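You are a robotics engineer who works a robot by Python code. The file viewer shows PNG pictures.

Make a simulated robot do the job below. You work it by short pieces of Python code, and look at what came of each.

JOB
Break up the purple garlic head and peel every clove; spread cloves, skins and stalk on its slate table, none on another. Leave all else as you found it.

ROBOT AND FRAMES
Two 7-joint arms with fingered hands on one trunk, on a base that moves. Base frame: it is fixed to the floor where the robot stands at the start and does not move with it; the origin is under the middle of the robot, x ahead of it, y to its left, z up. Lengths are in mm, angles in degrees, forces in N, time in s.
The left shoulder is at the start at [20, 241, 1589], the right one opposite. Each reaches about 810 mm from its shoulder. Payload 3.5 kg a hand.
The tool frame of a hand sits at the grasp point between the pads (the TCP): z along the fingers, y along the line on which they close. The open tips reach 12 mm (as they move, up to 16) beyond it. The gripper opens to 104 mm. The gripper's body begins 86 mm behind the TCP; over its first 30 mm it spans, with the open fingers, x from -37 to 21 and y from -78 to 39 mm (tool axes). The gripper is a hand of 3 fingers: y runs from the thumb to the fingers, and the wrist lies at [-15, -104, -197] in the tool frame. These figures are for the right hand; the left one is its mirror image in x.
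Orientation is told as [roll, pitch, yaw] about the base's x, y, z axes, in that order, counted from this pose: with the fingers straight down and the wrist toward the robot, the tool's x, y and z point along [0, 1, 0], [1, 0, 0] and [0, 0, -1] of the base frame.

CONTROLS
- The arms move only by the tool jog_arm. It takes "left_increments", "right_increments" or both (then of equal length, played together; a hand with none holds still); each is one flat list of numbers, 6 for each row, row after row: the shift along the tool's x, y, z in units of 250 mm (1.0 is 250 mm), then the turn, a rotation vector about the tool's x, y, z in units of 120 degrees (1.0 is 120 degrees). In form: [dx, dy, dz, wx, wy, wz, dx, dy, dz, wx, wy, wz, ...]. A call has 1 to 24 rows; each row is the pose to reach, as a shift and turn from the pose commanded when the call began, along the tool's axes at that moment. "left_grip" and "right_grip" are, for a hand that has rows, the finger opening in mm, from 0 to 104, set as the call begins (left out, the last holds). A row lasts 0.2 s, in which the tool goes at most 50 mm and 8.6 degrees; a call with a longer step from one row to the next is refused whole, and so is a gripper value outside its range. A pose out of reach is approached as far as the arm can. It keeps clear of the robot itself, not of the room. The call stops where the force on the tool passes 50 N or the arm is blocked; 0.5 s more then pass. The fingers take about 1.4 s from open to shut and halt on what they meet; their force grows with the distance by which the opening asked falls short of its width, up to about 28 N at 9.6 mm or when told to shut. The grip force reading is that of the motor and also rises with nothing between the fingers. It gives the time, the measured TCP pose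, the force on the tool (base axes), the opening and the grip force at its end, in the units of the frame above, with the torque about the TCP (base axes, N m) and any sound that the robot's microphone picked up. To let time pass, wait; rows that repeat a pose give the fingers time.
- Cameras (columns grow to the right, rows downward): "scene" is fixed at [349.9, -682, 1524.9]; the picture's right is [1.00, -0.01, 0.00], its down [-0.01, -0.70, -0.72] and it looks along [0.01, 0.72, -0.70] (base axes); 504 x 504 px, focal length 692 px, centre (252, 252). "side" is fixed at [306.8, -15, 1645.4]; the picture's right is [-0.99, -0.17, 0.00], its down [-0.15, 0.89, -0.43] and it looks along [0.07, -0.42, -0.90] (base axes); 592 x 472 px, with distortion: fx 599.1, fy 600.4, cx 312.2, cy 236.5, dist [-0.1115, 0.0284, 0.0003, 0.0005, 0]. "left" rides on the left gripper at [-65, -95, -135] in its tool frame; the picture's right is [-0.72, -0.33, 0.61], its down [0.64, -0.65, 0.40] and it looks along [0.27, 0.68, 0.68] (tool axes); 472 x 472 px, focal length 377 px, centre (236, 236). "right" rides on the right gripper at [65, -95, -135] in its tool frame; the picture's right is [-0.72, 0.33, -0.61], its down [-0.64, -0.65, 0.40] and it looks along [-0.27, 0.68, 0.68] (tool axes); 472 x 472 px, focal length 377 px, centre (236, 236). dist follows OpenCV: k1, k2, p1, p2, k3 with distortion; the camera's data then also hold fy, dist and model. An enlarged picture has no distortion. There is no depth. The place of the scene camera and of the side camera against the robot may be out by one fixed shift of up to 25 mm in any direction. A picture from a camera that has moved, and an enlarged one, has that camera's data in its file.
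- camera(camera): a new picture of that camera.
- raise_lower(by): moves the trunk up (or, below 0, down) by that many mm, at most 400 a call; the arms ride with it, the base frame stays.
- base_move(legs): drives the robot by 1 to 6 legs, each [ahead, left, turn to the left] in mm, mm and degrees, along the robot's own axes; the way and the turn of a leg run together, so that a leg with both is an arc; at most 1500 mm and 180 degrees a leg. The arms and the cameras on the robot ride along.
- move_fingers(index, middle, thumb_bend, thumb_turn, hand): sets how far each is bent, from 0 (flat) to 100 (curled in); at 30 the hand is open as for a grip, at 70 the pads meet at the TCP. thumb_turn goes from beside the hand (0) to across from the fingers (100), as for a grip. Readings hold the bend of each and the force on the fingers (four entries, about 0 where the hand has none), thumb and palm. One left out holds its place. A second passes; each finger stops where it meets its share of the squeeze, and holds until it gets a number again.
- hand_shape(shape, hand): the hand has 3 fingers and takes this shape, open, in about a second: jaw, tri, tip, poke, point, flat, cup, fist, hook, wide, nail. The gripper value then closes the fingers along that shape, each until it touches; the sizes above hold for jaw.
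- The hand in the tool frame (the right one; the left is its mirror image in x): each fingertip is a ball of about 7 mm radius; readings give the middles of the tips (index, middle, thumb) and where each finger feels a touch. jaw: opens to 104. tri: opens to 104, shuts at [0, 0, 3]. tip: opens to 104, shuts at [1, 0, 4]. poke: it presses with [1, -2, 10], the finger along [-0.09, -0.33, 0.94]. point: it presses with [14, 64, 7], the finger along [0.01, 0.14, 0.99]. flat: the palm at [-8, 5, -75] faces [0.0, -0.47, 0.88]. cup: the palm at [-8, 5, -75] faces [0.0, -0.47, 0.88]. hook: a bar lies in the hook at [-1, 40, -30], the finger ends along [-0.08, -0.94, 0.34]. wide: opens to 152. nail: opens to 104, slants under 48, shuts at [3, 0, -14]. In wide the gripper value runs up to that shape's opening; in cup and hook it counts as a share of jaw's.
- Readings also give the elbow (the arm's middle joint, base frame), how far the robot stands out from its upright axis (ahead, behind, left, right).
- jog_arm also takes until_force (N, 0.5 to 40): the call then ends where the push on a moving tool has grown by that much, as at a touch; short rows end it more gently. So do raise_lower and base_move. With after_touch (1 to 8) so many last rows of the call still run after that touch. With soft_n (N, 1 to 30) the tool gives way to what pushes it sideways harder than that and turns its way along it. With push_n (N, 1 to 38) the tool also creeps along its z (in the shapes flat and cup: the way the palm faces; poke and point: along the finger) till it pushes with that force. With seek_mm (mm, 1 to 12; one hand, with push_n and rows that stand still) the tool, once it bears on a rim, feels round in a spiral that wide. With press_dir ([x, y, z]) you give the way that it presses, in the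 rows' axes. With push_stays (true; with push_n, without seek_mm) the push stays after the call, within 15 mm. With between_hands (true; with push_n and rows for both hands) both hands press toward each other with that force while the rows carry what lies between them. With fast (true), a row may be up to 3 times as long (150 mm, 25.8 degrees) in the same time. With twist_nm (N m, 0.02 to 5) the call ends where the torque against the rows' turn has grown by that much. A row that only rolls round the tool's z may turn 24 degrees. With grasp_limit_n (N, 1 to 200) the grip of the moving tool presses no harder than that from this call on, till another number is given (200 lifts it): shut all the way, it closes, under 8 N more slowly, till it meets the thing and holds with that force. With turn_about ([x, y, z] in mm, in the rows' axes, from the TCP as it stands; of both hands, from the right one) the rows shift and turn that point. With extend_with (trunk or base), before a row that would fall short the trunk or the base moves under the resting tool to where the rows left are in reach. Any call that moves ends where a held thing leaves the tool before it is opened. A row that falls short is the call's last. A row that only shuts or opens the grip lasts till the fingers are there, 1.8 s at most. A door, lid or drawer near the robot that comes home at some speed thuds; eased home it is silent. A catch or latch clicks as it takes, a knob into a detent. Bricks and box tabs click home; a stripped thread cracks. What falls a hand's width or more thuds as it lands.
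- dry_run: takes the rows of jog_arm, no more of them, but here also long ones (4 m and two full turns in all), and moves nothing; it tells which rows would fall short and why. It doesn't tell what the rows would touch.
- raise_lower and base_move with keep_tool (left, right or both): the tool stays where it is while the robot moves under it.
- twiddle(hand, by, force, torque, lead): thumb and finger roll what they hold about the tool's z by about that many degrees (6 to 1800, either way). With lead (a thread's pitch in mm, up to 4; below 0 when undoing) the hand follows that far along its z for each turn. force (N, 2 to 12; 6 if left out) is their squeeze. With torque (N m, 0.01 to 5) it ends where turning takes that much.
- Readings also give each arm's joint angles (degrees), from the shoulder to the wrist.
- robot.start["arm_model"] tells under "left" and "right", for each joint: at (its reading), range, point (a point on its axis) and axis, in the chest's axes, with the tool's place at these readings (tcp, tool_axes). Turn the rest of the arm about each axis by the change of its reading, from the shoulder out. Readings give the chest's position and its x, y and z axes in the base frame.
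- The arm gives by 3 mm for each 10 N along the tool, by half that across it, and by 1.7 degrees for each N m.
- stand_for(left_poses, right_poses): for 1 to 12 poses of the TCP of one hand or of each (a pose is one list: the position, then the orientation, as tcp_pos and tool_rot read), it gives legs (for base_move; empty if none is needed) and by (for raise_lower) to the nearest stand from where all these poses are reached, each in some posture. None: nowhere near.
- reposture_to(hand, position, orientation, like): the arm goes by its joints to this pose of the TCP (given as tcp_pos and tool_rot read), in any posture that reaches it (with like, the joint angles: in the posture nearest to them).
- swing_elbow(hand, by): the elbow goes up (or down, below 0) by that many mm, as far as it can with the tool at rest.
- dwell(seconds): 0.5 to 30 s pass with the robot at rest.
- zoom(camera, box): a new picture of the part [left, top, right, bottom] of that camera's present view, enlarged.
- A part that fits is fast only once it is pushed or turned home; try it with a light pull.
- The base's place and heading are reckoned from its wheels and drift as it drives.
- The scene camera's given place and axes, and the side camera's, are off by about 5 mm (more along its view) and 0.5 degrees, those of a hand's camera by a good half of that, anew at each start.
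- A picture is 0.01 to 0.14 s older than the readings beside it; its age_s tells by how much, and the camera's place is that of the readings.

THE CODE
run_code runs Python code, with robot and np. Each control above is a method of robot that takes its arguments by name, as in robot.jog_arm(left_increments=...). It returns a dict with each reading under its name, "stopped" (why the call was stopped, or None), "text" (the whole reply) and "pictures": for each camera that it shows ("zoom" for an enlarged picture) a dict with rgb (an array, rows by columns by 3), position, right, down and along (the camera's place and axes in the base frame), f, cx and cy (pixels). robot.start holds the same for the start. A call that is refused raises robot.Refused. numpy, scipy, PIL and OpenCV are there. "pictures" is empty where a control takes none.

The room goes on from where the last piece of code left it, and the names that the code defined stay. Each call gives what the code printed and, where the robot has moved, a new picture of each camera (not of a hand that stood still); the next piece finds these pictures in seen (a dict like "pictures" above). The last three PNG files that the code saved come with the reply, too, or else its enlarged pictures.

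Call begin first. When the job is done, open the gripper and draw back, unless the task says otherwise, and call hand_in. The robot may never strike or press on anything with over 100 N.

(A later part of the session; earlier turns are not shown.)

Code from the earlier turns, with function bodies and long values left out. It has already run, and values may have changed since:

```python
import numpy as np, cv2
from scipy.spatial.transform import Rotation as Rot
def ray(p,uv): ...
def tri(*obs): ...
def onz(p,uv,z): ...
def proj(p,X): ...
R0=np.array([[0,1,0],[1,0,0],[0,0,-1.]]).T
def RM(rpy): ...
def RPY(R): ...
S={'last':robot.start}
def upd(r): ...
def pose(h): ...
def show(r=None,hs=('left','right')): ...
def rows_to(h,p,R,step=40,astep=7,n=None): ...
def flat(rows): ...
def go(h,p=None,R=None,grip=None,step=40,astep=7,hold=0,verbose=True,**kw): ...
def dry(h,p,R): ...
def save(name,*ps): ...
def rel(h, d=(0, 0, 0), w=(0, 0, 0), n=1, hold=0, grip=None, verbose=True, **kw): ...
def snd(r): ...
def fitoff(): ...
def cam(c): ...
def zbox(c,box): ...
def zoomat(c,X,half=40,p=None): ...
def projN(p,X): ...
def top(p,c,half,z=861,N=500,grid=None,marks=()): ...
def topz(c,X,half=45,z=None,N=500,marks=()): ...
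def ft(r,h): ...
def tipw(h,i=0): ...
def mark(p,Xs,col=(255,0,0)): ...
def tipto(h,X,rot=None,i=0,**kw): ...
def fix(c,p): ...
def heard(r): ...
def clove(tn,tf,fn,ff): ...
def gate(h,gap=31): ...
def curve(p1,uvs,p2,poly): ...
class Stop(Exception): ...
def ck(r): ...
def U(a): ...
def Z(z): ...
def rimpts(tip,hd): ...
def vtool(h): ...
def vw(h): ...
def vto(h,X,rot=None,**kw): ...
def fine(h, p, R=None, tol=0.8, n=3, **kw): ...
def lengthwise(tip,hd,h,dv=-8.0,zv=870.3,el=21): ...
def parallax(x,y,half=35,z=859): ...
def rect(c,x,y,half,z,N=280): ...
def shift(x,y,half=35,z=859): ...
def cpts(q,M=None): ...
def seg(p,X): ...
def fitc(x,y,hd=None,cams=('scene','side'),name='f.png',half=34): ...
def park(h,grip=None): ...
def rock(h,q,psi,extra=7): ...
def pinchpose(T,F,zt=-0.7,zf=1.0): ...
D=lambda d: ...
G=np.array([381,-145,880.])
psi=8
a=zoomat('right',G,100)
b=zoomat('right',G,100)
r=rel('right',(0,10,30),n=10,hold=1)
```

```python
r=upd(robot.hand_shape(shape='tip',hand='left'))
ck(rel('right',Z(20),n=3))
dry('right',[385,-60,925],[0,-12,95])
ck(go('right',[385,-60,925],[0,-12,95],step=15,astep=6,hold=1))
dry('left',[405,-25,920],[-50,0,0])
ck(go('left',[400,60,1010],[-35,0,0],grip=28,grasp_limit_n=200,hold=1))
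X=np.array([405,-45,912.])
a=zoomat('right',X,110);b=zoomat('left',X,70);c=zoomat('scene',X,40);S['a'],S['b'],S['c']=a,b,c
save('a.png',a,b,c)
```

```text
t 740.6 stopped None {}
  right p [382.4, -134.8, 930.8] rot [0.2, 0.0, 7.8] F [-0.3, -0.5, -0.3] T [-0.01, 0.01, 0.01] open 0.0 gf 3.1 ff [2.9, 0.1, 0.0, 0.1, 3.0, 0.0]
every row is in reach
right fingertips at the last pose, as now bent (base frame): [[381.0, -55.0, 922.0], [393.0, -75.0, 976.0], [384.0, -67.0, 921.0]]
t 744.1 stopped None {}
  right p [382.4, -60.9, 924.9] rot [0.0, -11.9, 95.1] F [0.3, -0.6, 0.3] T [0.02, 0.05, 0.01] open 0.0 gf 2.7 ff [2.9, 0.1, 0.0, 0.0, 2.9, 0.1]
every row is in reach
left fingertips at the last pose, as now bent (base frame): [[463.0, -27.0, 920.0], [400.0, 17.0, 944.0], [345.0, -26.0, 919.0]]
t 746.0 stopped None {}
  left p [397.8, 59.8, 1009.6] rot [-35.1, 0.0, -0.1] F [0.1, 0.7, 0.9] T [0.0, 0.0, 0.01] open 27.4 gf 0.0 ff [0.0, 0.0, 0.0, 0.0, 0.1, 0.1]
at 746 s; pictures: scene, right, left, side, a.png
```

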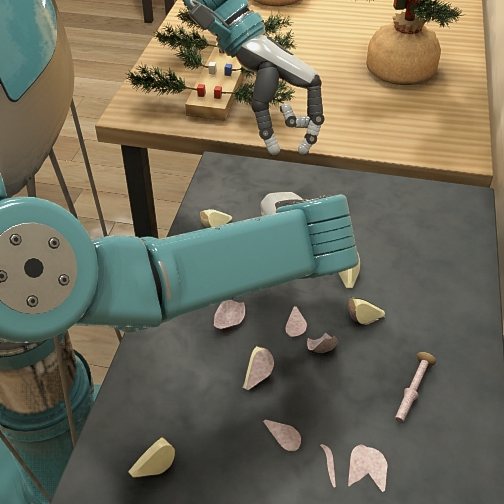

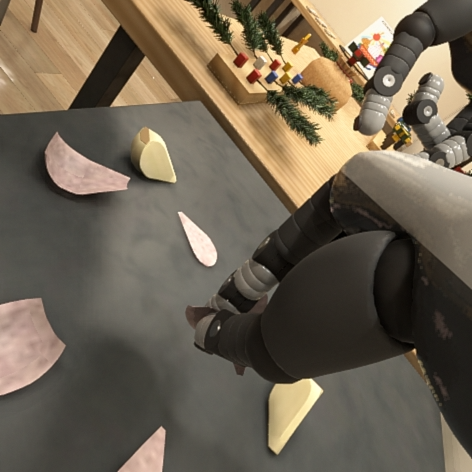

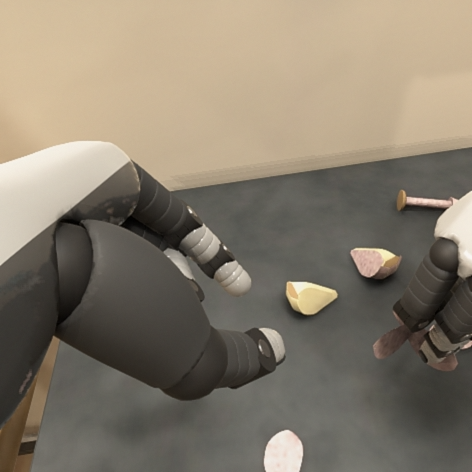

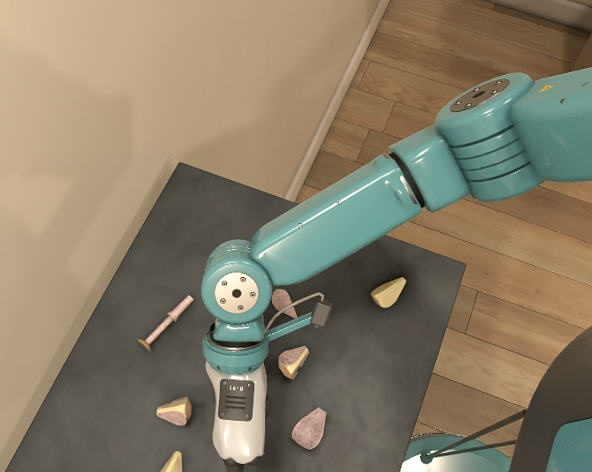

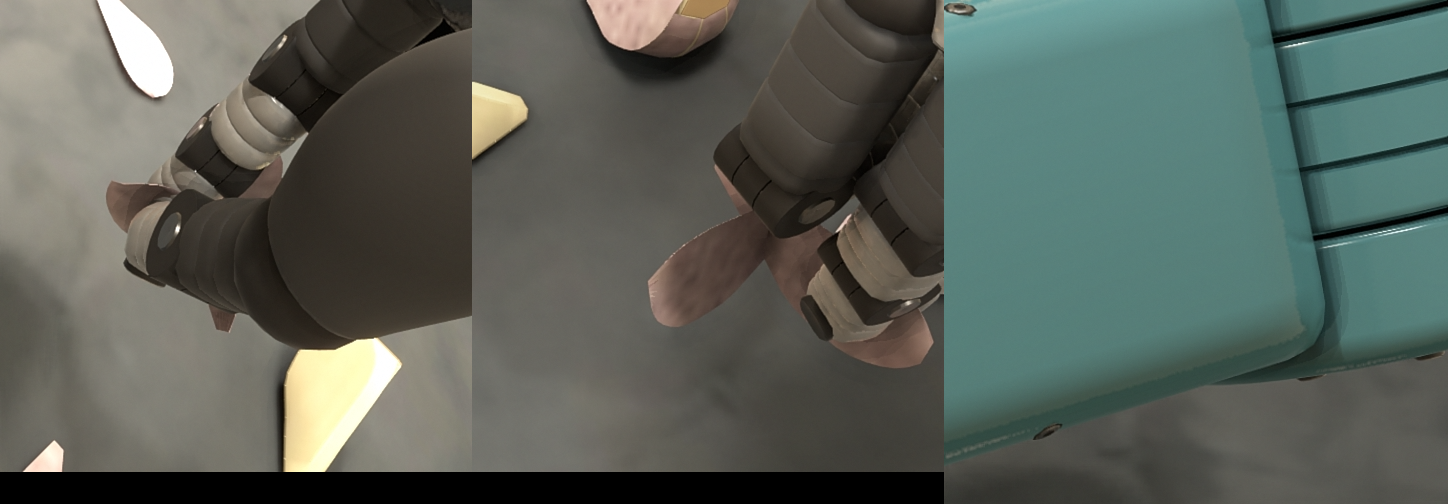

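```python
ck(go('left',[405,15,945],[-50,0,0],step=20,hold=1))
c=zoomat('left',X,100);S['c']=c
save('a.png',S['b'],c)
```

```text
t 747.2 stopped None {}
  left p [406.5, 14.1, 946.2] rot [-49.8, -0.2, -0.2] F [0.3, -0.4, -0.4] T [0.01, -0.04, -0.02] open 29.1 gf 0.0 ff [0.1, 0.0, 0.1, 0.1, 0.0, 0.1]
at 747 s; pictures: scene, left, side, a.png
```

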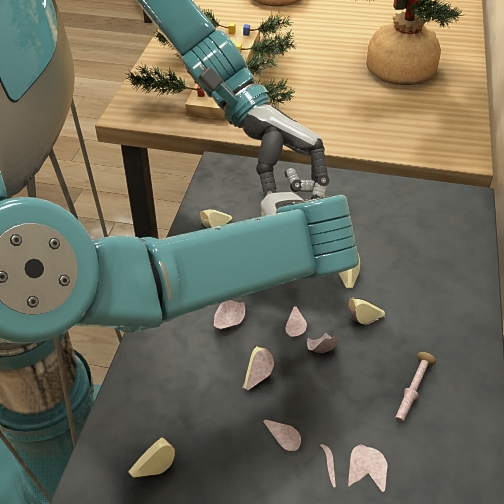

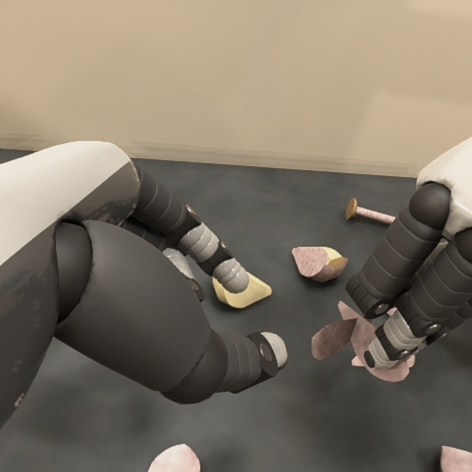

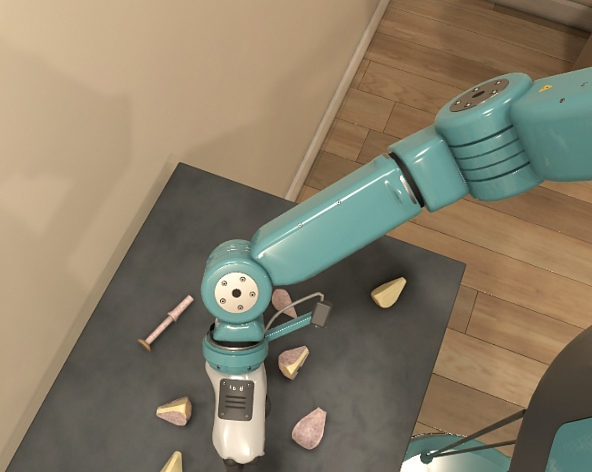

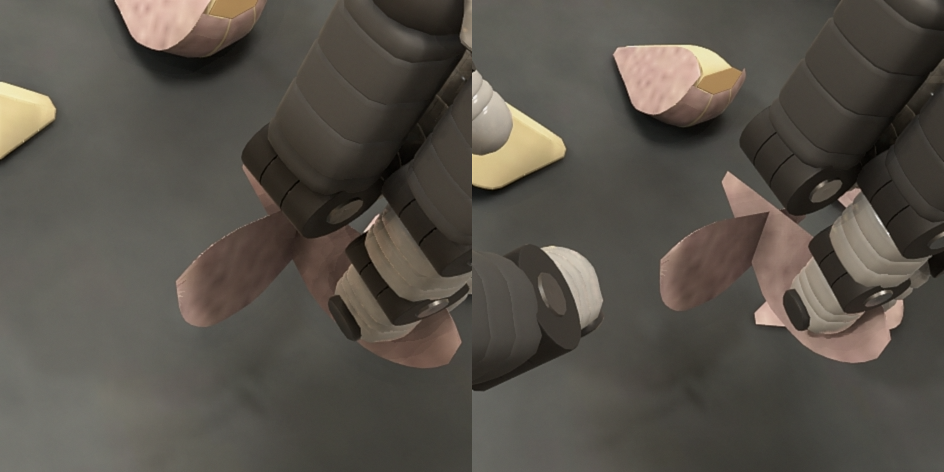

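```python
a,b,c=S['a'],S['b'],S['c']
print(tri((b,(177,281)),(c,(189,259))),tri((b,(205,326)),(c,(208,311))),tri((b,(280,210)),(c,(297,212))))
print('B base',tri((b,(461,341)),(c,(419,338)),(a,(108,183))))
for uv in [(189,259),(189,280),(208,311),(215,235)]:print(uv,tri((c,uv),(a,(279,157))))
print('A tip',ray(a,(224,331)))
```

```text
(array([396.5, -23. , 923. ]), array([0.2, 0.2])) (array([391.6, -29.7, 907.8]), array([0.7, 0.7])) (array([394.9, -42.7, 937.6]), array([1.6, 1.6]))
B base (array([368.1, -66.6, 918.4]), array([0.8, 0.6, 0.9]))
(189, 259) (array([400. , -24.6, 922.2]), array([2.8, 2.8]))
(189, 280) (array([398.4, -23.7, 920.6]), array([5., 5.]))
(208, 311) (array([394.3, -25.4, 920.7]), array([8.5, 8.5]))
(215, 235) (array([399.4, -29.9, 926.9]), array([0.8, 0.8]))
A tip (array([ 327.7, -186.2, 1038.7]), array([ 0.4,  0.6, -0.7]))
at 747 s; pictures: none, as the robot has not moved
```

```python
rot=[-55,0,0];R=RM(rot);X=np.array([398,-30,920.]);G=X-R[:,2]*3.7
ck(go('left',G-R[:,2]*22,R,step=10,grip=26))
r=ck(go('left',G,R,step=3,hold=1,until_force=3))
a=zoomat('left',X,100)
r=rel('left',hold=6,grip=0,grasp_limit_n=5);ft(r,'left');show(r,'right')
save('a.png',a,zoomat('left',X,100),zoomat('right',X,100))
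```

```text
t 748.1 stopped None {}
  left p [396.8, -8.3, 934.4] rot [-55.0, 0.1, 0.2] F [0.8, 0.3, 0.1] T [0.01, 0.01, 0.0] open 26.9 gf 0.0 ff [0.0, 0.0, 0.0, 0.1, 0.1, 0.0]
t 750.1 stopped None {}
  left p [398.1, -26.5, 922.6] rot [-55.0, 0.1, 0.2] F [0.0, 0.2, -0.8] T [0.01, 0.01, 0.0] open 27.4 gf 0.1 ff [0.1, 0.1, 0.0, 0.0, 0.0, 0.1]
t 752.7 stopped None {}
  left p [398.3, -26.1, 922.7] rot [-55.0, 0.1, 0.2] F [1.7, 0.8, -0.4] T [0.04, -0.03, 0.05] open 0.2 gf 4.5 ff [6.6, 0.1, 0.0, 0.1, 5.2, 0.0]
   tips [[-2.7, 3.0, 4.3], [8.3, -2.9, -56.1], [-0.2, -8.7, 3.1]] touch [[-3.5, -2.5, 4.7], None, [1.4, -2.3, 1.7]]
t 752.7 stopped None {}
  right p [382.6, -61.4, 924.8] rot [-0.1, -11.7, 95.2] F [-1.6, -0.6, -0.4] T [-0.02, 0.01, 0.03] open 0.0 gf 2.4 ff [2.9, 0.0, 0.1, 0.0, 3.3, 0.0]
at 753 s; pictures: scene, left, side, a.png
```

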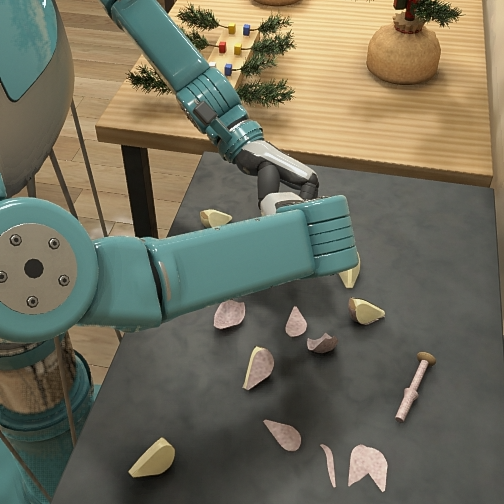

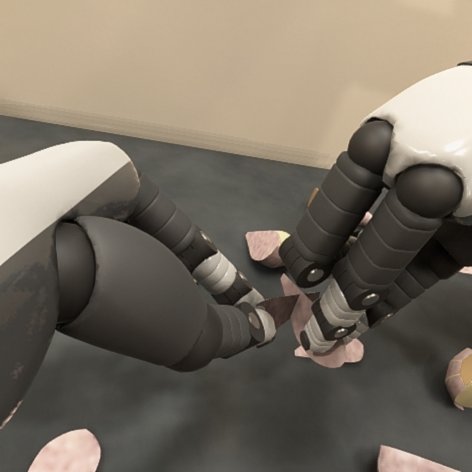

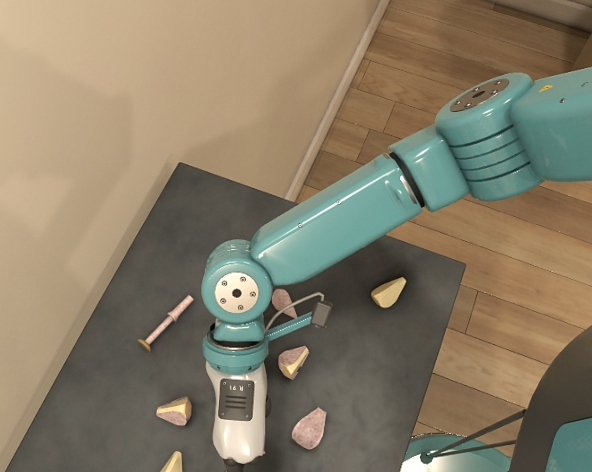

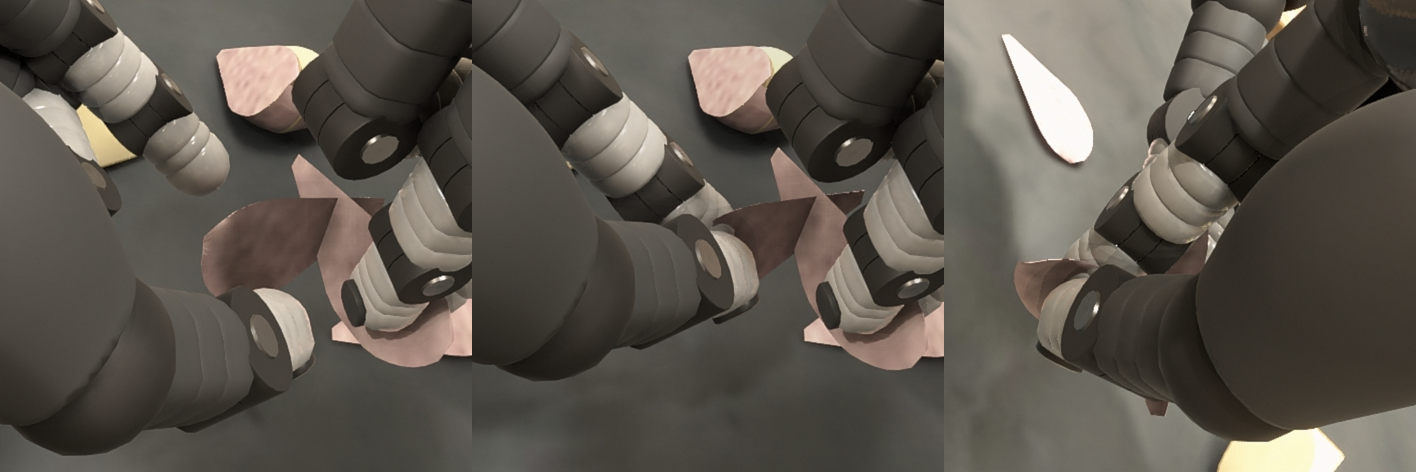

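```python
r=rel('right',hold=3,grip=0,grasp_limit_n=6,verbose=False)
r=rel('left',(6,40,2),n=16,hold=1,until_force=7);ft(r,'left');show(r,'right');print(heard(r))
save('a.png',zoomat('left',X+[0,10,0],130),zoomat('right',X,120))
```

```text
t 755.8 stopped stopped in row 8 (left hand): the force on the tool changed by as much as was asked; the commanded pose now lies on the row's line, as far along as the tool got {}
  left p [400.0, -15.6, 923.0] rot [-55.4, 0.2, 0.1] F [-0.7, -2.9, 0.6] T [-0.01, 0.02, 0.01] open 0.2 gf 4.9 ff [5.0, 0.1, 0.1, 0.0, 5.9, 0.1]
   tips [[-2.1, 1.7, 3.4], [8.3, -2.9, -56.1], [-1.9, -9.3, 4.1]] touch [[-1.4, -2.8, 2.6], None, [-0.5, -4.3, 1.7]]
t 755.8 stopped stopped in row 8 (left hand): the force on the tool changed by as much as was asked; the commanded pose now lies on the row's line, as far along as the tool got {}
  right p [385.0, -57.7, 927.7] rot [-0.2, -12.2, 94.9] F [0.0, 2.4, -0.7] T [-0.02, 0.01, 0.0] open 0.0 gf 5.9 ff [6.3, 0.0, 0.0, 0.0, 3.8, 0.0]
None
at 756 s; pictures: scene, right, left, side, a.png
```

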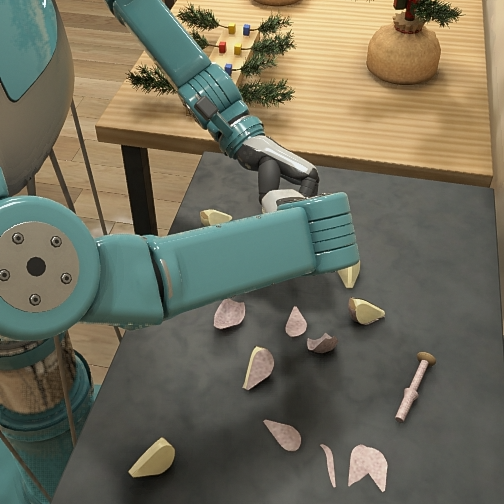

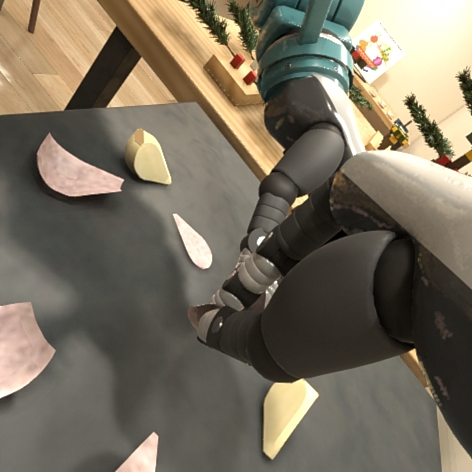

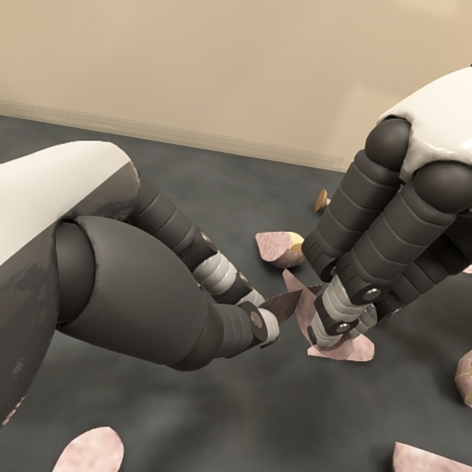

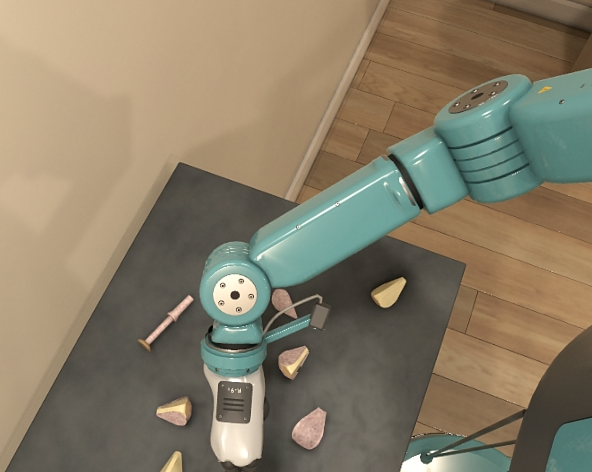

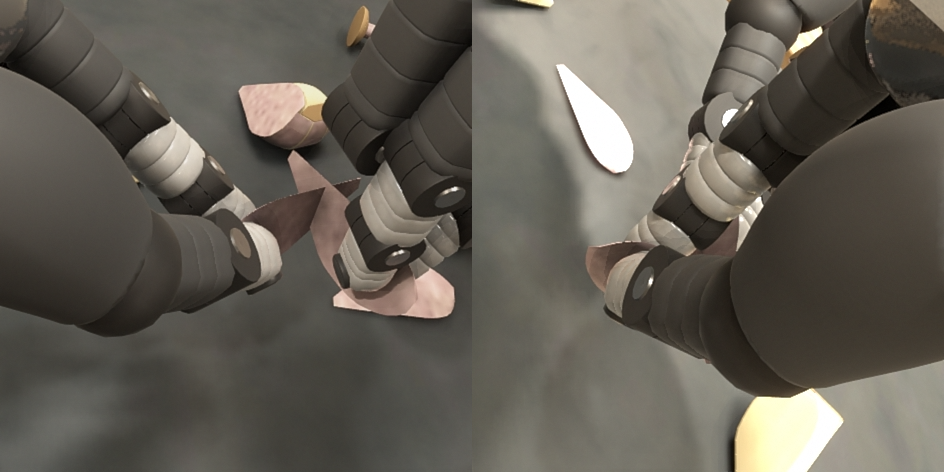

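```python
r=rel('left',(-1,-5,0),n=3,hold=1,grip=0,grasp_limit_n=9);show(r,'right')
a=zoomat('left',X+[0,0,0],100)
r=rel('left',(2,0,-20),n=12,hold=1,until_force=6);ft(r,'left');show(r,'right');print(heard(r))
save('a.png',a,zoomat('left',X+[0,-10,0],100),zoomat('right',X,120))
```

```text
t 756.7 stopped None {}
  left p [398.2, -19.8, 922.2] rot [-55.3, 0.2, 0.2] F [0.9, -0.3, 0.5] T [0.0, 0.0, 0.05] open 0.2 gf 8.5 ff [10.1, 0.0, 0.1, 0.0, 9.5, 0.1]
t 756.7 stopped None {}
  right p [384.6, -58.9, 926.2] rot [-0.1, -12.2, 94.9] F [0.2, 1.1, 0.0] T [0.01, -0.02, 0.0] open 0.0 gf 6.2 ff [5.4, 0.0, 0.0, 0.1, 5.0, 0.1]
t 759.5 stopped None {}
  left p [401.3, -22.7, 905.0] rot [-55.3, 0.2, 0.0] F [-0.8, -3.8, 3.6] T [-0.05, 0.06, -0.01] open 0.2 gf 8.5 ff [8.3, 0.0, 0.1, 0.1, 11.4, 0.0]
   tips [[-2.1, 1.7, 3.4], [7.7, -3.4, -58.5], [-1.7, -8.7, 3.1]] touch [[-2.1, -1.6, 0.7], None, [-1.7, -3.8, 3.1]]
t 759.5 stopped None {}
  right p [383.9, -57.0, 925.4] rot [-0.2, -12.1, 94.8] F [1.6, 2.6, -4.2] T [-0.08, -0.02, -0.03] open 0.0 gf 6.0 ff [7.9, 0.0, 0.0, 0.1, 4.5, 0.0]
None
at 760 s; pictures: scene, left, side, a.png
```

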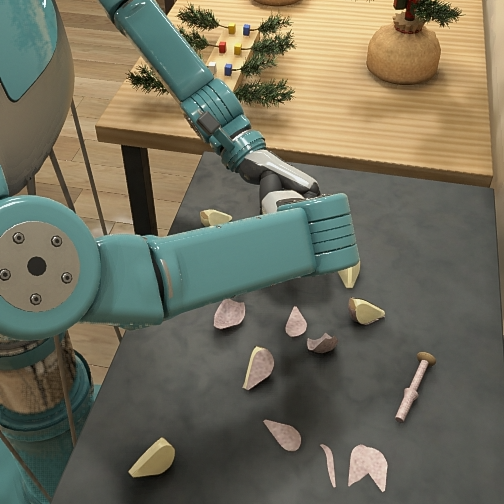

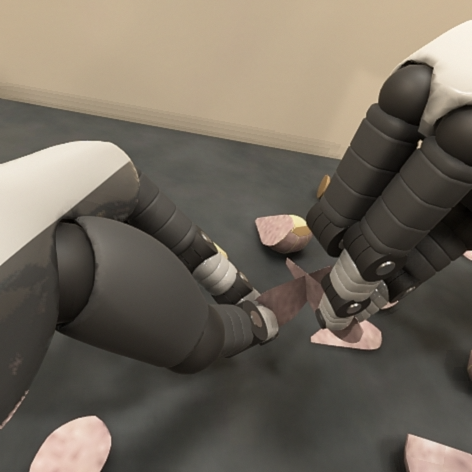

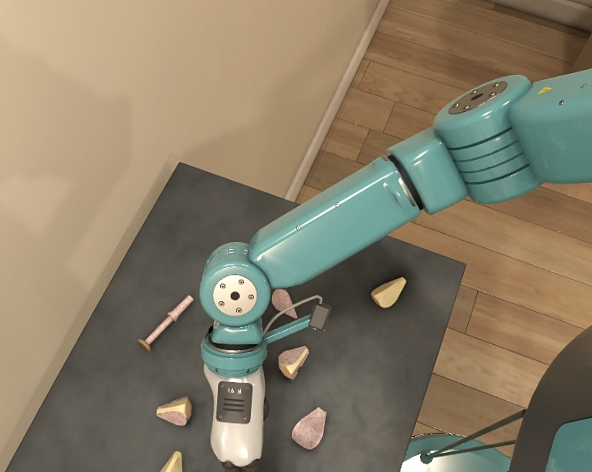

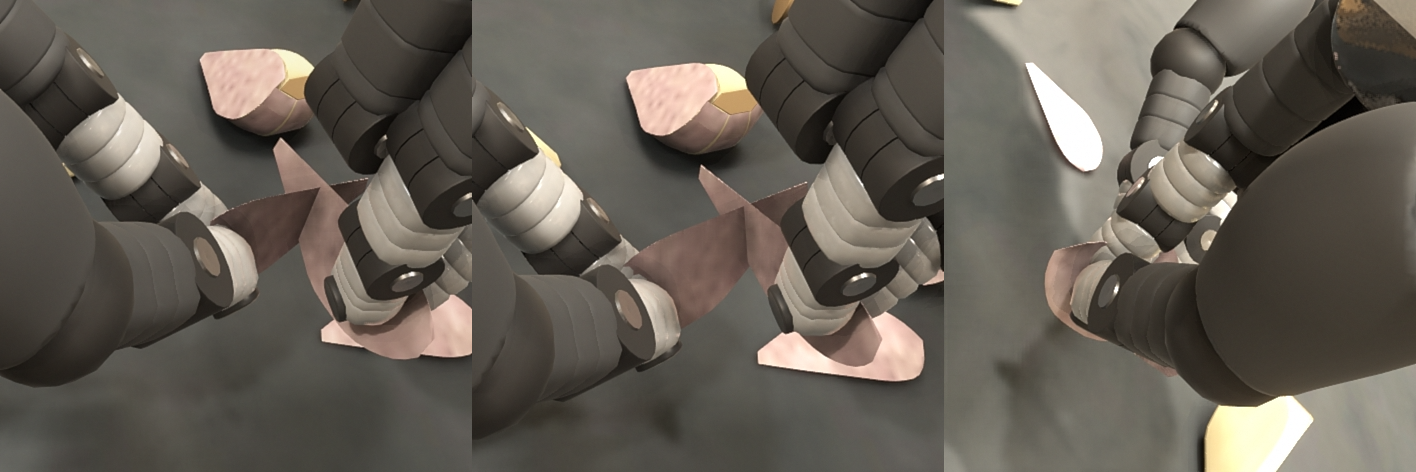

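```python
r=rel('left',(-2,1,18),n=8,hold=1,until_force=8);ft(r,'left');show(r,'right')
a=zoomat('left',X+[0,-15,5],80);S['a']=a
save('a.png',a)
print(tipw('left',0),tipw('left',2),tipw('right',0),tipw('right',2))
```

```text
t 761.5 stopped None {}
  left p [400.7, -17.5, 919.6] rot [-55.1, 0.2, 0.2] F [0.3, -1.7, -0.1] T [-0.01, -0.01, 0.07] open 0.2 gf 8.8 ff [10.7, 0.1, 0.0, 0.0, 10.5, 0.0]
   tips [[-2.1, 1.7, 3.4], [7.7, -3.4, -58.5], [-1.6, -7.5, 3.5]] touch [[-3.0, -2.2, 5.2], None, [0.1, -3.4, 1.9]]
t 761.5 stopped None {}
  right p [383.9, -56.8, 925.8] rot [-0.1, -12.2, 94.9] F [-0.1, 1.7, 0.1] T [-0.02, -0.01, 0.0] open 0.0 gf 6.6 ff [6.2, 0.0, 0.0, 0.0, 4.4, 0.0]
[402.4 -21.5 919.4] [393.2 -21.3 918.9] [381.8 -50.5 922. ] [384.7 -62.7 921.5]
at 762 s; pictures: scene, left, side, a.png
```

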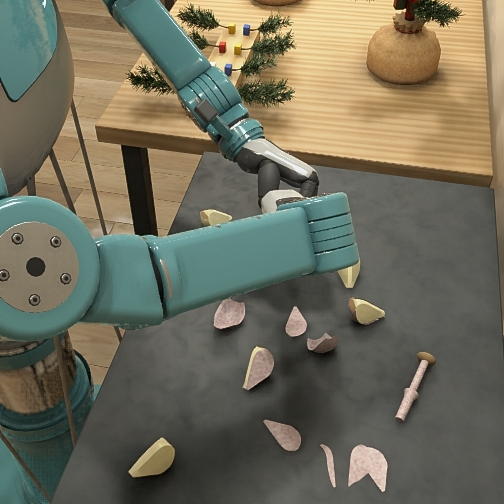

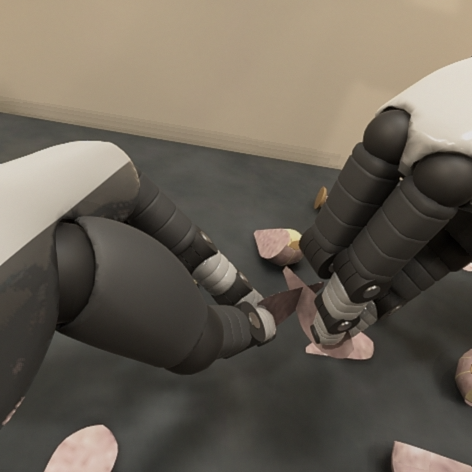

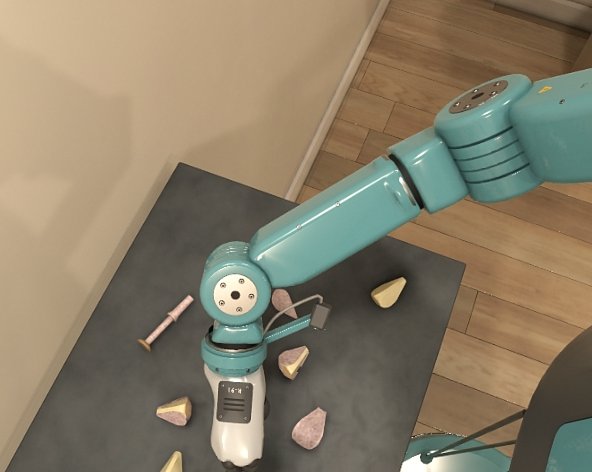

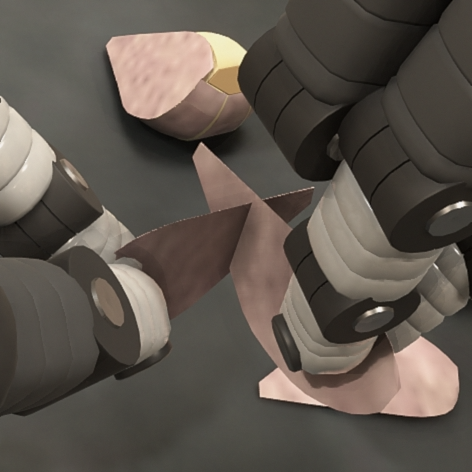

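```python
r=rel('right',hold=4,grip=0,grasp_limit_n=18,verbose=False)
r=rel('left',(6,-2,0),w=(0,0,-22),n=6,hold=1,grip=0,grasp_limit_n=18);show(r,'right')
ims=[]
for i in range(3):
    L=(tipw('left',0)+tipw('left',2))/2;Rr=(tipw('right',0)+tipw('right',2))/2;dv=L-Rr;print('dist',np.linalg.norm(dv))
    r=rel('left',dv/np.linalg.norm(dv)*7,n=5,hold=1,until_force=12);show(r,'right');print(heard(r))
    ims.append(zoomat('left',(L+Rr)/2+[5,0,3],100))
    if np.linalg.norm(r['left_wrist_force'])>12:break
save('a.png',*ims)
```

```text
t 764.4 stopped None {}
  left p [407.1, -21.4, 921.7] rot [-55.0, 0.0, -21.6] F [-0.1, -3.8, 0.3] T [-0.01, -0.03, 0.14] open 0.2 gf 18.3 ff [17.8, 0.0, 0.1, 0.1, 17.9, 0.0]
t 764.4 stopped None {}
  right p [384.8, -57.3, 925.8] rot [-0.2, -12.3, 94.8] F [0.4, 3.2, -0.5] T [0.01, 0.03, -0.08] open 0.0 gf 17.6 ff [17.9, 0.0, 0.0, 0.0, 14.4, 0.0]
dist 38.697839148625874
t 766.1 stopped None {}
  left p [408.1, -20.0, 921.6] rot [-55.2, -0.1, -21.9] F [-2.9, -7.0, 1.3] T [0.01, -0.02, 0.11] open 0.2 gf 18.3 ff [16.4, 0.0, 0.0, 0.0, 18.3, 0.0]
t 766.1 stopped None {}
  right p [385.3, -55.3, 926.3] rot [-0.4, -12.2, 95.0] F [3.2, 6.3, -0.2] T [-0.02, -0.03, -0.02] open 0.0 gf 17.9 ff [19.5, 0.0, 0.0, 0.0, 12.8, 0.0]
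None
dist 37.54302183909773
t 767.5 stopped None {}
  left p [409.5, -14.7, 921.0] rot [-55.4, 0.1, -22.4] F [-5.2, -10.7, 1.2] T [0.03, -0.02, 0.11] open 0.2 gf 17.4 ff [14.9, 0.0, 0.0, 0.1, 19.8, 0.1]
t 767.5 stopped None {}
  right p [384.4, -53.3, 928.0] rot [-0.6, -12.4, 95.0] F [5.3, 10.7, -1.3] T [-0.01, -0.01, -0.06] open 0.0 gf 18.7 ff [20.2, 0.1, 0.0, 0.0, 9.7, 0.1]
None
dist 40.300768964459834
t 769.0 stopped None {}
  left p [411.1, -12.4, 921.6] rot [-55.7, 0.1, -22.6] F [-6.9, -12.6, 2.7] T [-0.01, 0.03, 0.1] open 0.2 gf 17.9 ff [14.6, 0.1, 0.0, 0.0, 21.1, 0.0]
t 769.0 stopped None {}
  right p [386.8, -52.0, 926.9] rot [-0.7, -12.5, 94.9] F [7.8, 13.7, -3.2] T [0.03, -0.03, -0.02] open 0.0 gf 18.2 ff [21.3, 0.0, 0.0, 0.1, 8.3, 0.0]
None
at 769 s; pictures: scene, right, left, side, a.png
```

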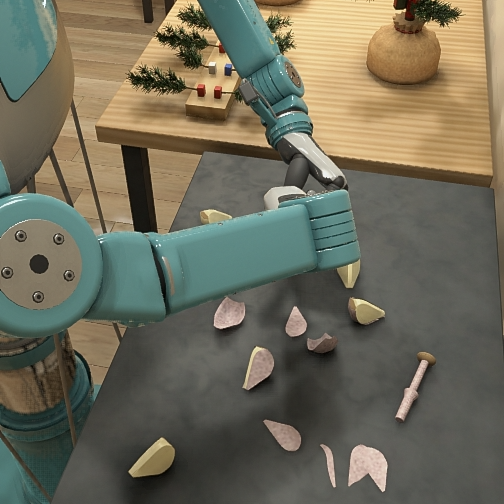

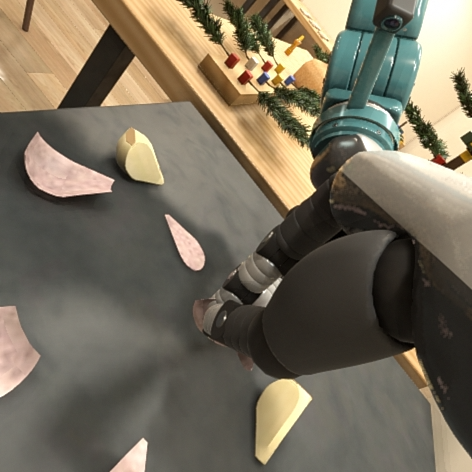

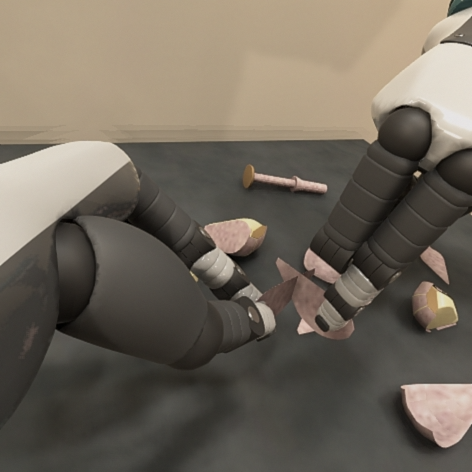

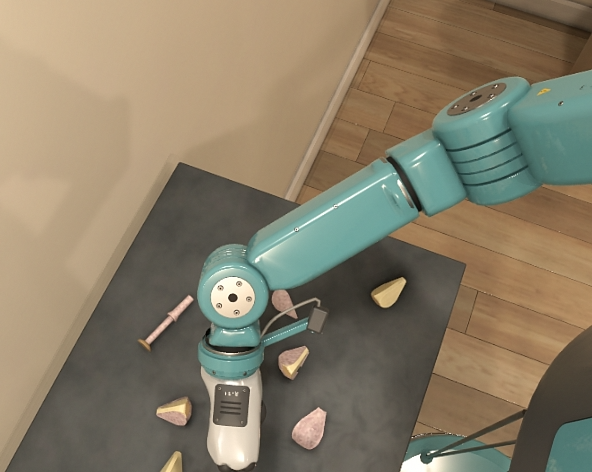

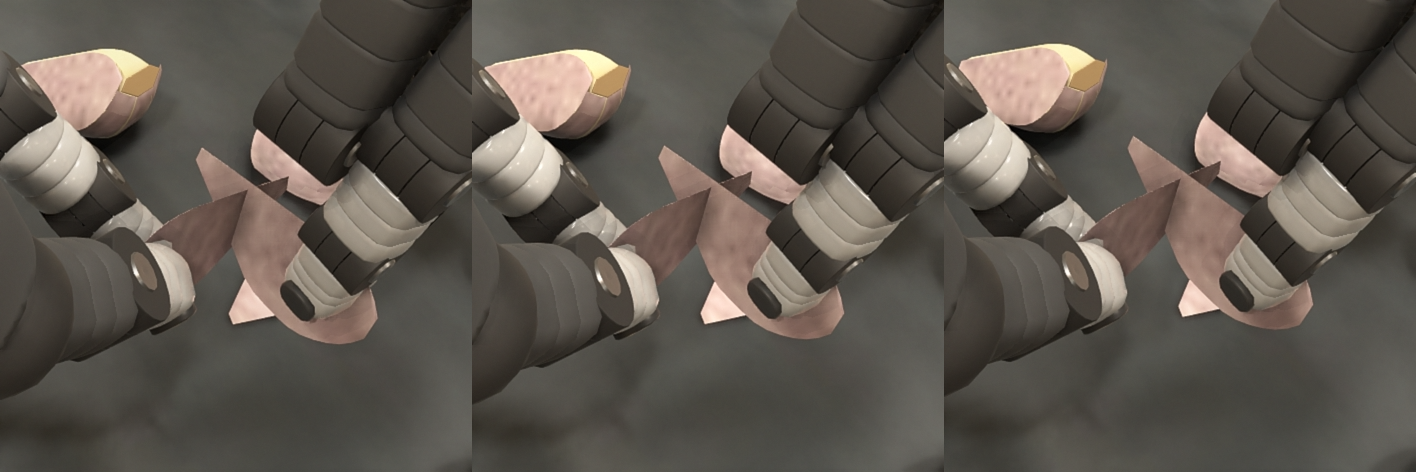

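```python
r=rel('right',hold=4,grip=0,grasp_limit_n=200,verbose=False)
r=rel('left',hold=4,grip=0,grasp_limit_n=200);show(r,'right')
ims=[]
for i in range(3):
    L=(tipw('left',0)+tipw('left',2))/2;Rr=(tipw('right',0)+tipw('right',2))/2;dv=L-Rr;print('dist',np.linalg.norm(dv))
    r=rel('left',dv/np.linalg.norm(dv)*5,n=4,hold=1);show(r,'right');print(heard(r))
    ims.append(zoomat('left',(L+Rr)/2+[5,0,3],100))
    F_=np.linalg.norm(r['left_wrist_force'])
    if F_>26 or F_<8:break
save('a.png',*ims)
```

```text
t 771.2 stopped None {}
  left p [411.3, -12.5, 921.6] rot [-55.6, 0.1, -22.5] F [-6.3, -13.2, 0.8] T [-0.04, 0.01, 0.12] open 0.2 gf 27.8 ff [22.7, 0.0, 0.0, 0.0, 28.8, 0.0]
t 771.2 stopped None {}
  right p [386.7, -51.5, 927.1] rot [-0.7, -12.6, 94.9] F [7.9, 13.8, -0.7] T [0.03, -0.03, -0.02] open 0.0 gf 28.1 ff [29.6, 0.1, 0.1, 0.0, 16.1, 0.0]
dist 39.09581598059095
t 772.7 stopped None {}
  left p [419.8, 1.2, 918.8] rot [-54.9, 0.1, -21.9] F [-0.3, 0.5, 0.1] T [0.03, 0.02, -0.02] open 0.2 gf 28.4 ff [0.1, 0.0, 0.0, 0.0, 0.0, 0.0]
t 772.7 stopped None {}
  right p [383.4, -58.1, 926.0] rot [-0.2, -12.1, 95.0] F [0.7, -0.2, -0.4] T [-0.01, 0.04, 0.0] open 0.0 gf 27.8 ff [27.4, 0.0, 0.0, 0.2, 27.4, 0.0]
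None
at 773 s; pictures: scene, right, left, side, a.png
```

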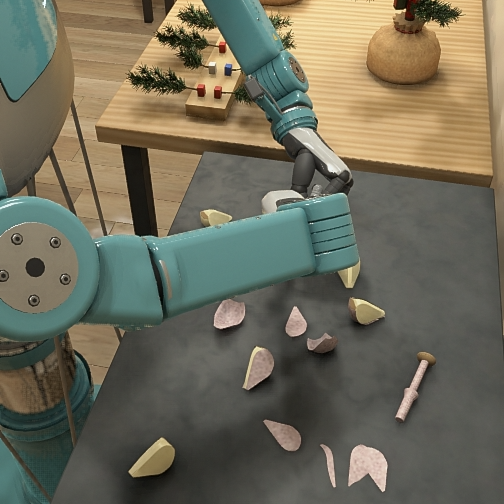

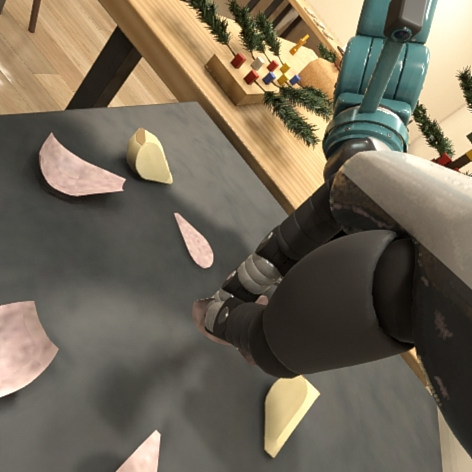

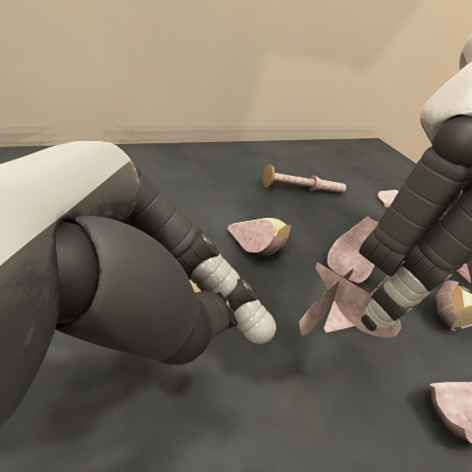

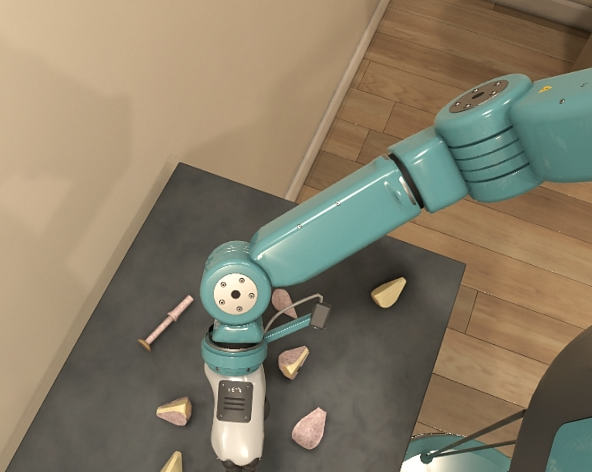

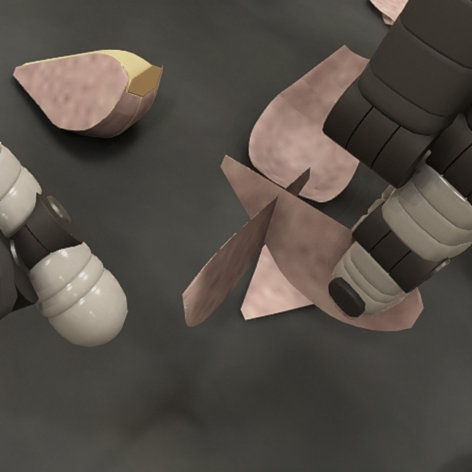

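```python
r=rel('right',hold=3,grip=0,grasp_limit_n=6,verbose=False)
r=rel('left',(5,20,15),n=3,hold=6,grip=26);ft(r,'left')
dry('right',[385,-60,925],[0,-45,95])
ck(go('left',[410,40,975],[-50,0,0],step=15))
ck(go('right',[385,-60,925],[0,-42,95],step=15,astep=5,hold=1));ft(S['last'],'right');print(S['last']['right_elbow'])
X=np.array([400,-45,938.])
a=zoomat('left',X,70)
ck(go('left',[415,30,975],[-50,0,-35],step=15,hold=1))
b=zoomat('left',X,70);c=zoomat('right',X,110);S['a'],S['b'],S['c']=a,b,c
save('a.png',a,b,c)
```

```text
t 776.0 stopped None {}
  left p [425.6, 20.3, 934.4] rot [-54.9, 0.1, -21.9] F [0.2, -1.3, 0.0] T [-0.01, 0.02, 0.02] open 22.8 gf 0.1 ff [0.0, 0.0, 0.1, 0.0, 0.0, 0.1]
   tips [[-0.1, 18.6, 3.7], [7.7, -4.3, -47.2], [-0.1, -21.9, 3.5]] touch None
every row is in reach
right fingertips at the last pose, as now bent (base frame): [[383.0, -54.0, 926.0], [398.0, -103.0, 965.0], [384.0, -61.0, 923.0]]
t 777.3 stopped None {}
  left p [411.1, 41.3, 975.2] rot [-50.3, 0.3, 0.3] F [0.3, 0.3, 0.1] T [-0.01, 0.01, -0.02] open 22.8 gf 0.1 ff [0.1, 0.0, 0.0, 0.0, 0.0, 0.0]
t 779.1 stopped None {}
  right p [385.0, -59.9, 926.2] rot [-0.2, -42.1, 95.2] F [-0.6, 0.0, -0.3] T [-0.03, 0.01, -0.03] open 0.0 gf 5.8 ff [4.5, 0.0, 0.0, 0.0, 4.5, 0.0]
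   tips [[2.0, 5.1, 3.5], [-8.8, -3.4, -58.6], [1.3, -1.4, 1.0]] touch [[2.1, 3.2, 2.5], None, [2.0, 2.1, 2.6]]
[216.8, -269.8, 1194.8]
t 780.9 stopped None {}
  left p [415.6, 30.3, 973.9] rot [-49.5, 0.0, -35.0] F [-0.6, -0.4, 0.7] T [-0.01, 0.0, 0.01] open 22.8 gf 0.0 ff [0.0, 0.1, 0.0, 0.0, 0.1, 0.0]
at 781 s; pictures: scene, right, left, side, a.png
```

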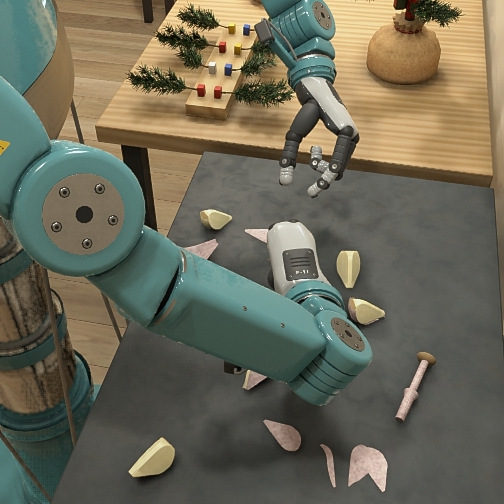

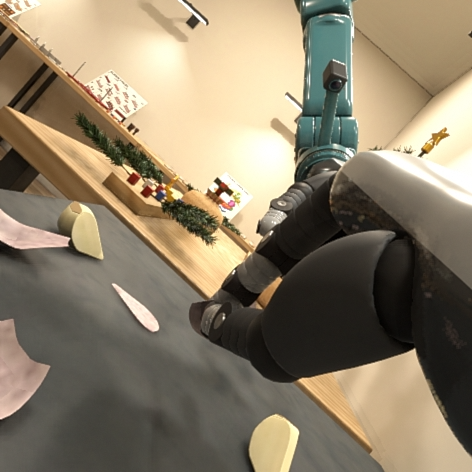

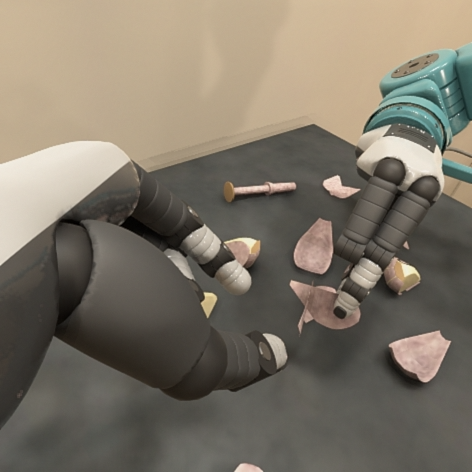

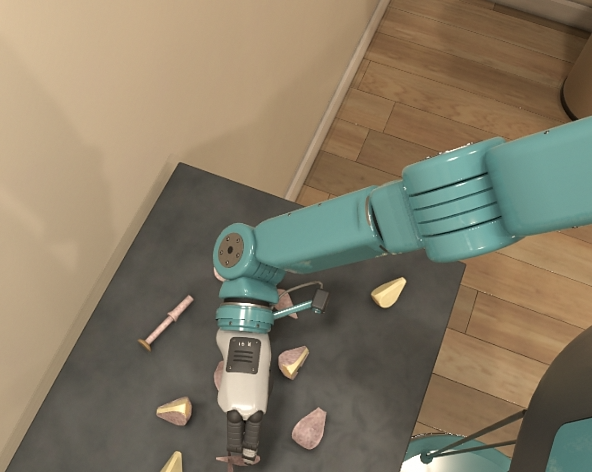

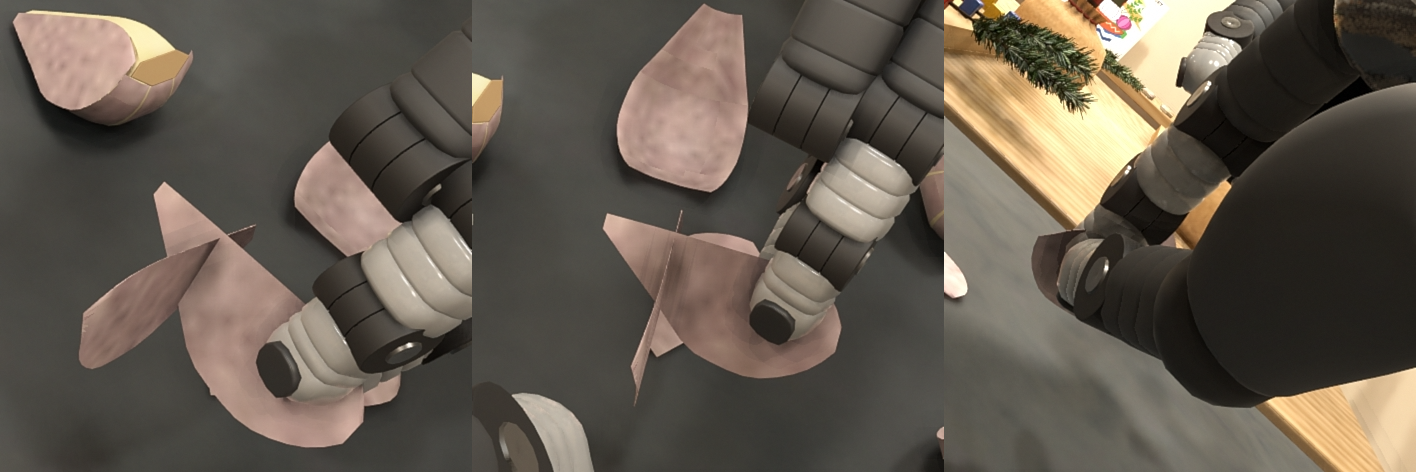

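```python
a,b=S['a'],S['b']
pts={'Ab1':((83,314),(159,368)),'Ab2':((79,358),(163,404)),'At':((255,226),(209,211)),'Bt':((164,183),(135,214)),'Bt2':((154,193),(131,225)),'x1':((220,238),(204,233)),'x2':((179,305),(183,302)),'Bb':((346,442),(363,352))}
W={}
for k,(u,v) in pts.items():
    W[k],e=tri((a,u),(b,v));print(k,W[k],e)
def plane(ks):
    A=np.array([W[k] for k in ks]);c=A.mean(0);return c,np.linalg.svd(A-c)[2][2]
cA,nA=plane(['Ab1','Ab2','At','x1','x2']);cB,nB=plane(['Bt','Bt2','x1','x2','Bb']);print(nA,nB,np.degrees(np.arccos(abs(nA@nB))))
xc=(W['x1']+W['x2'])/2;seam=(W['x1']-W['x2']);print('seam',seam,np.linalg.norm(seam));seam/=np.linalg.norm(seam)
aA=np.cross(nA,seam);aA*=np.sign(aA@(W['At']-xc));print('A dir to tip',aA,'tip',(W['At']-xc)@aA,(W['At']-xc)@seam,'base',[((W[k]-xc)@aA,(W[k]-xc)@seam) for k in('Ab1','Ab2')])
aB=np.cross(nB,seam);aB*=np.sign(aB@(W['Bt']-xc));print('B dir to tip',aB,(W['Bt']-xc)@aB,(W['Bt']-xc)@seam)
```

```text
Ab1 [398.6 -17.  927. ] [0.1 0.1]
Ab2 [395.5 -18.1 917.5] [0. 0.]
At [410.7 -66.3 919.7] [0.1 0.1]
Bt [421.1 -49.6 924.4] [0. 0.]
Bt2 [420.6 -47.8 922.6] [0.2 0.2]
x1 [407.2 -52.7 926.1] [0.6 0.6]
x2 [405.3 -50.8 907.2] [0.7 0.7]
Bb [370.5 -58.2 915.8] [0.2 0.2]
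[ 1.   0.3 -0.1] [ 0.2 -1.  -0.1] 86.22595112903574
seam [ 1.9 -1.9 18.8] 19.022836790516614
A dir to tip [ 0.3 -1.  -0.1] tip 14.69250850676125 4.979565481759047 base [(np.float64(-36.47091018662698), np.float64(5.980856255163984)), (np.float64(-35.10092500162302), np.float64(-3.581059765614434))]
B dir to tip [ 1.   0.2 -0.1] 14.348158285102029 8.973821681164644
at 781 s; pictures: none, as the robot has not moved
```

```python
p0,R0_=pose('right')
loc={k:R0_.T@(v-p0) for k,v in W.items()}
ck(go('left',[400,70,1030],[-50,0,-15],step=20))
dry('right',[385,-85,975],[0,-55,72])
ck(go('right',[385,-85,975],[0,-55,72],step=15,astep=5,hold=1))
gate('left',16)
p1,R1=pose('right');W={k:p1+R1@v for k,v in loc.items()}
def frameA(W):
    cA,nA=plane(['Ab1','Ab2','At','x1','x2']);xc=(W['x1']+W['x2'])/2;seam=W['x1']-W['x2'];seam-=nA*(nA@seam);seam/=np.linalg.norm(seam)
    aA=np.cross(nA,seam);aA*=np.sign(aA@(W['At']-xc));nA=nA*np.sign(nA[0]);return xc,seam,aA,nA
xc,seam,aA,nA=frameA(W);print(xc,seam,aA,nA)
RL=np.stack([np.cross(nA,aA),nA,aA],1);print(Rot.from_matrix(RL@R0.T).as_euler('xyz',degrees=True))
dry('left',xc-aA*15,RL)
a=zoomat('left',xc,70);save('a.png',mark(a,list(W.values())))
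```

```text
t 782.1 stopped None {}
  left p [399.8, 70.5, 1030.6] rot [-50.0, 0.1, -15.2] F [0.9, -0.4, 0.2] T [0.01, -0.01, -0.03] open 22.8 gf 0.1 ff [0.0, 0.0, 0.0, 0.1, 0.0, 0.0]
every row is in reach
right fingertips at the last pose, as now bent (base frame): [[385.0, -78.0, 976.0], [378.0, -135.0, 1005.0], [384.0, -85.0, 972.0]]
t 783.9 stopped None {}
  right p [386.0, -85.9, 974.2] rot [0.2, -54.8, 71.7] F [-0.6, 1.1, -0.1] T [0.03, -0.01, 0.0] open 0.0 gf 6.4 ff [4.7, 0.1, 0.0, 0.1, 4.7, 0.0]
   tips [[-0.4, 14.8, 3.6], [11.3, 77.0, -7.6], [-0.3, -15.8, 3.1]] touch None
16.6
[408.8 -84.9 966.4] [ 0.  -0.3  0.9] [-0.1 -0.9 -0.3] [ 1.  -0.1 -0.1]
[-70.    4.6  -5.9]
every row is in reach
left fingertips at the last pose, as now bent (base frame): [[425.0, -77.0, 969.0], [486.0, -70.0, 957.0], [394.0, -73.0, 972.0]]
at 791 s; pictures: scene, right, left, side, a.png
```

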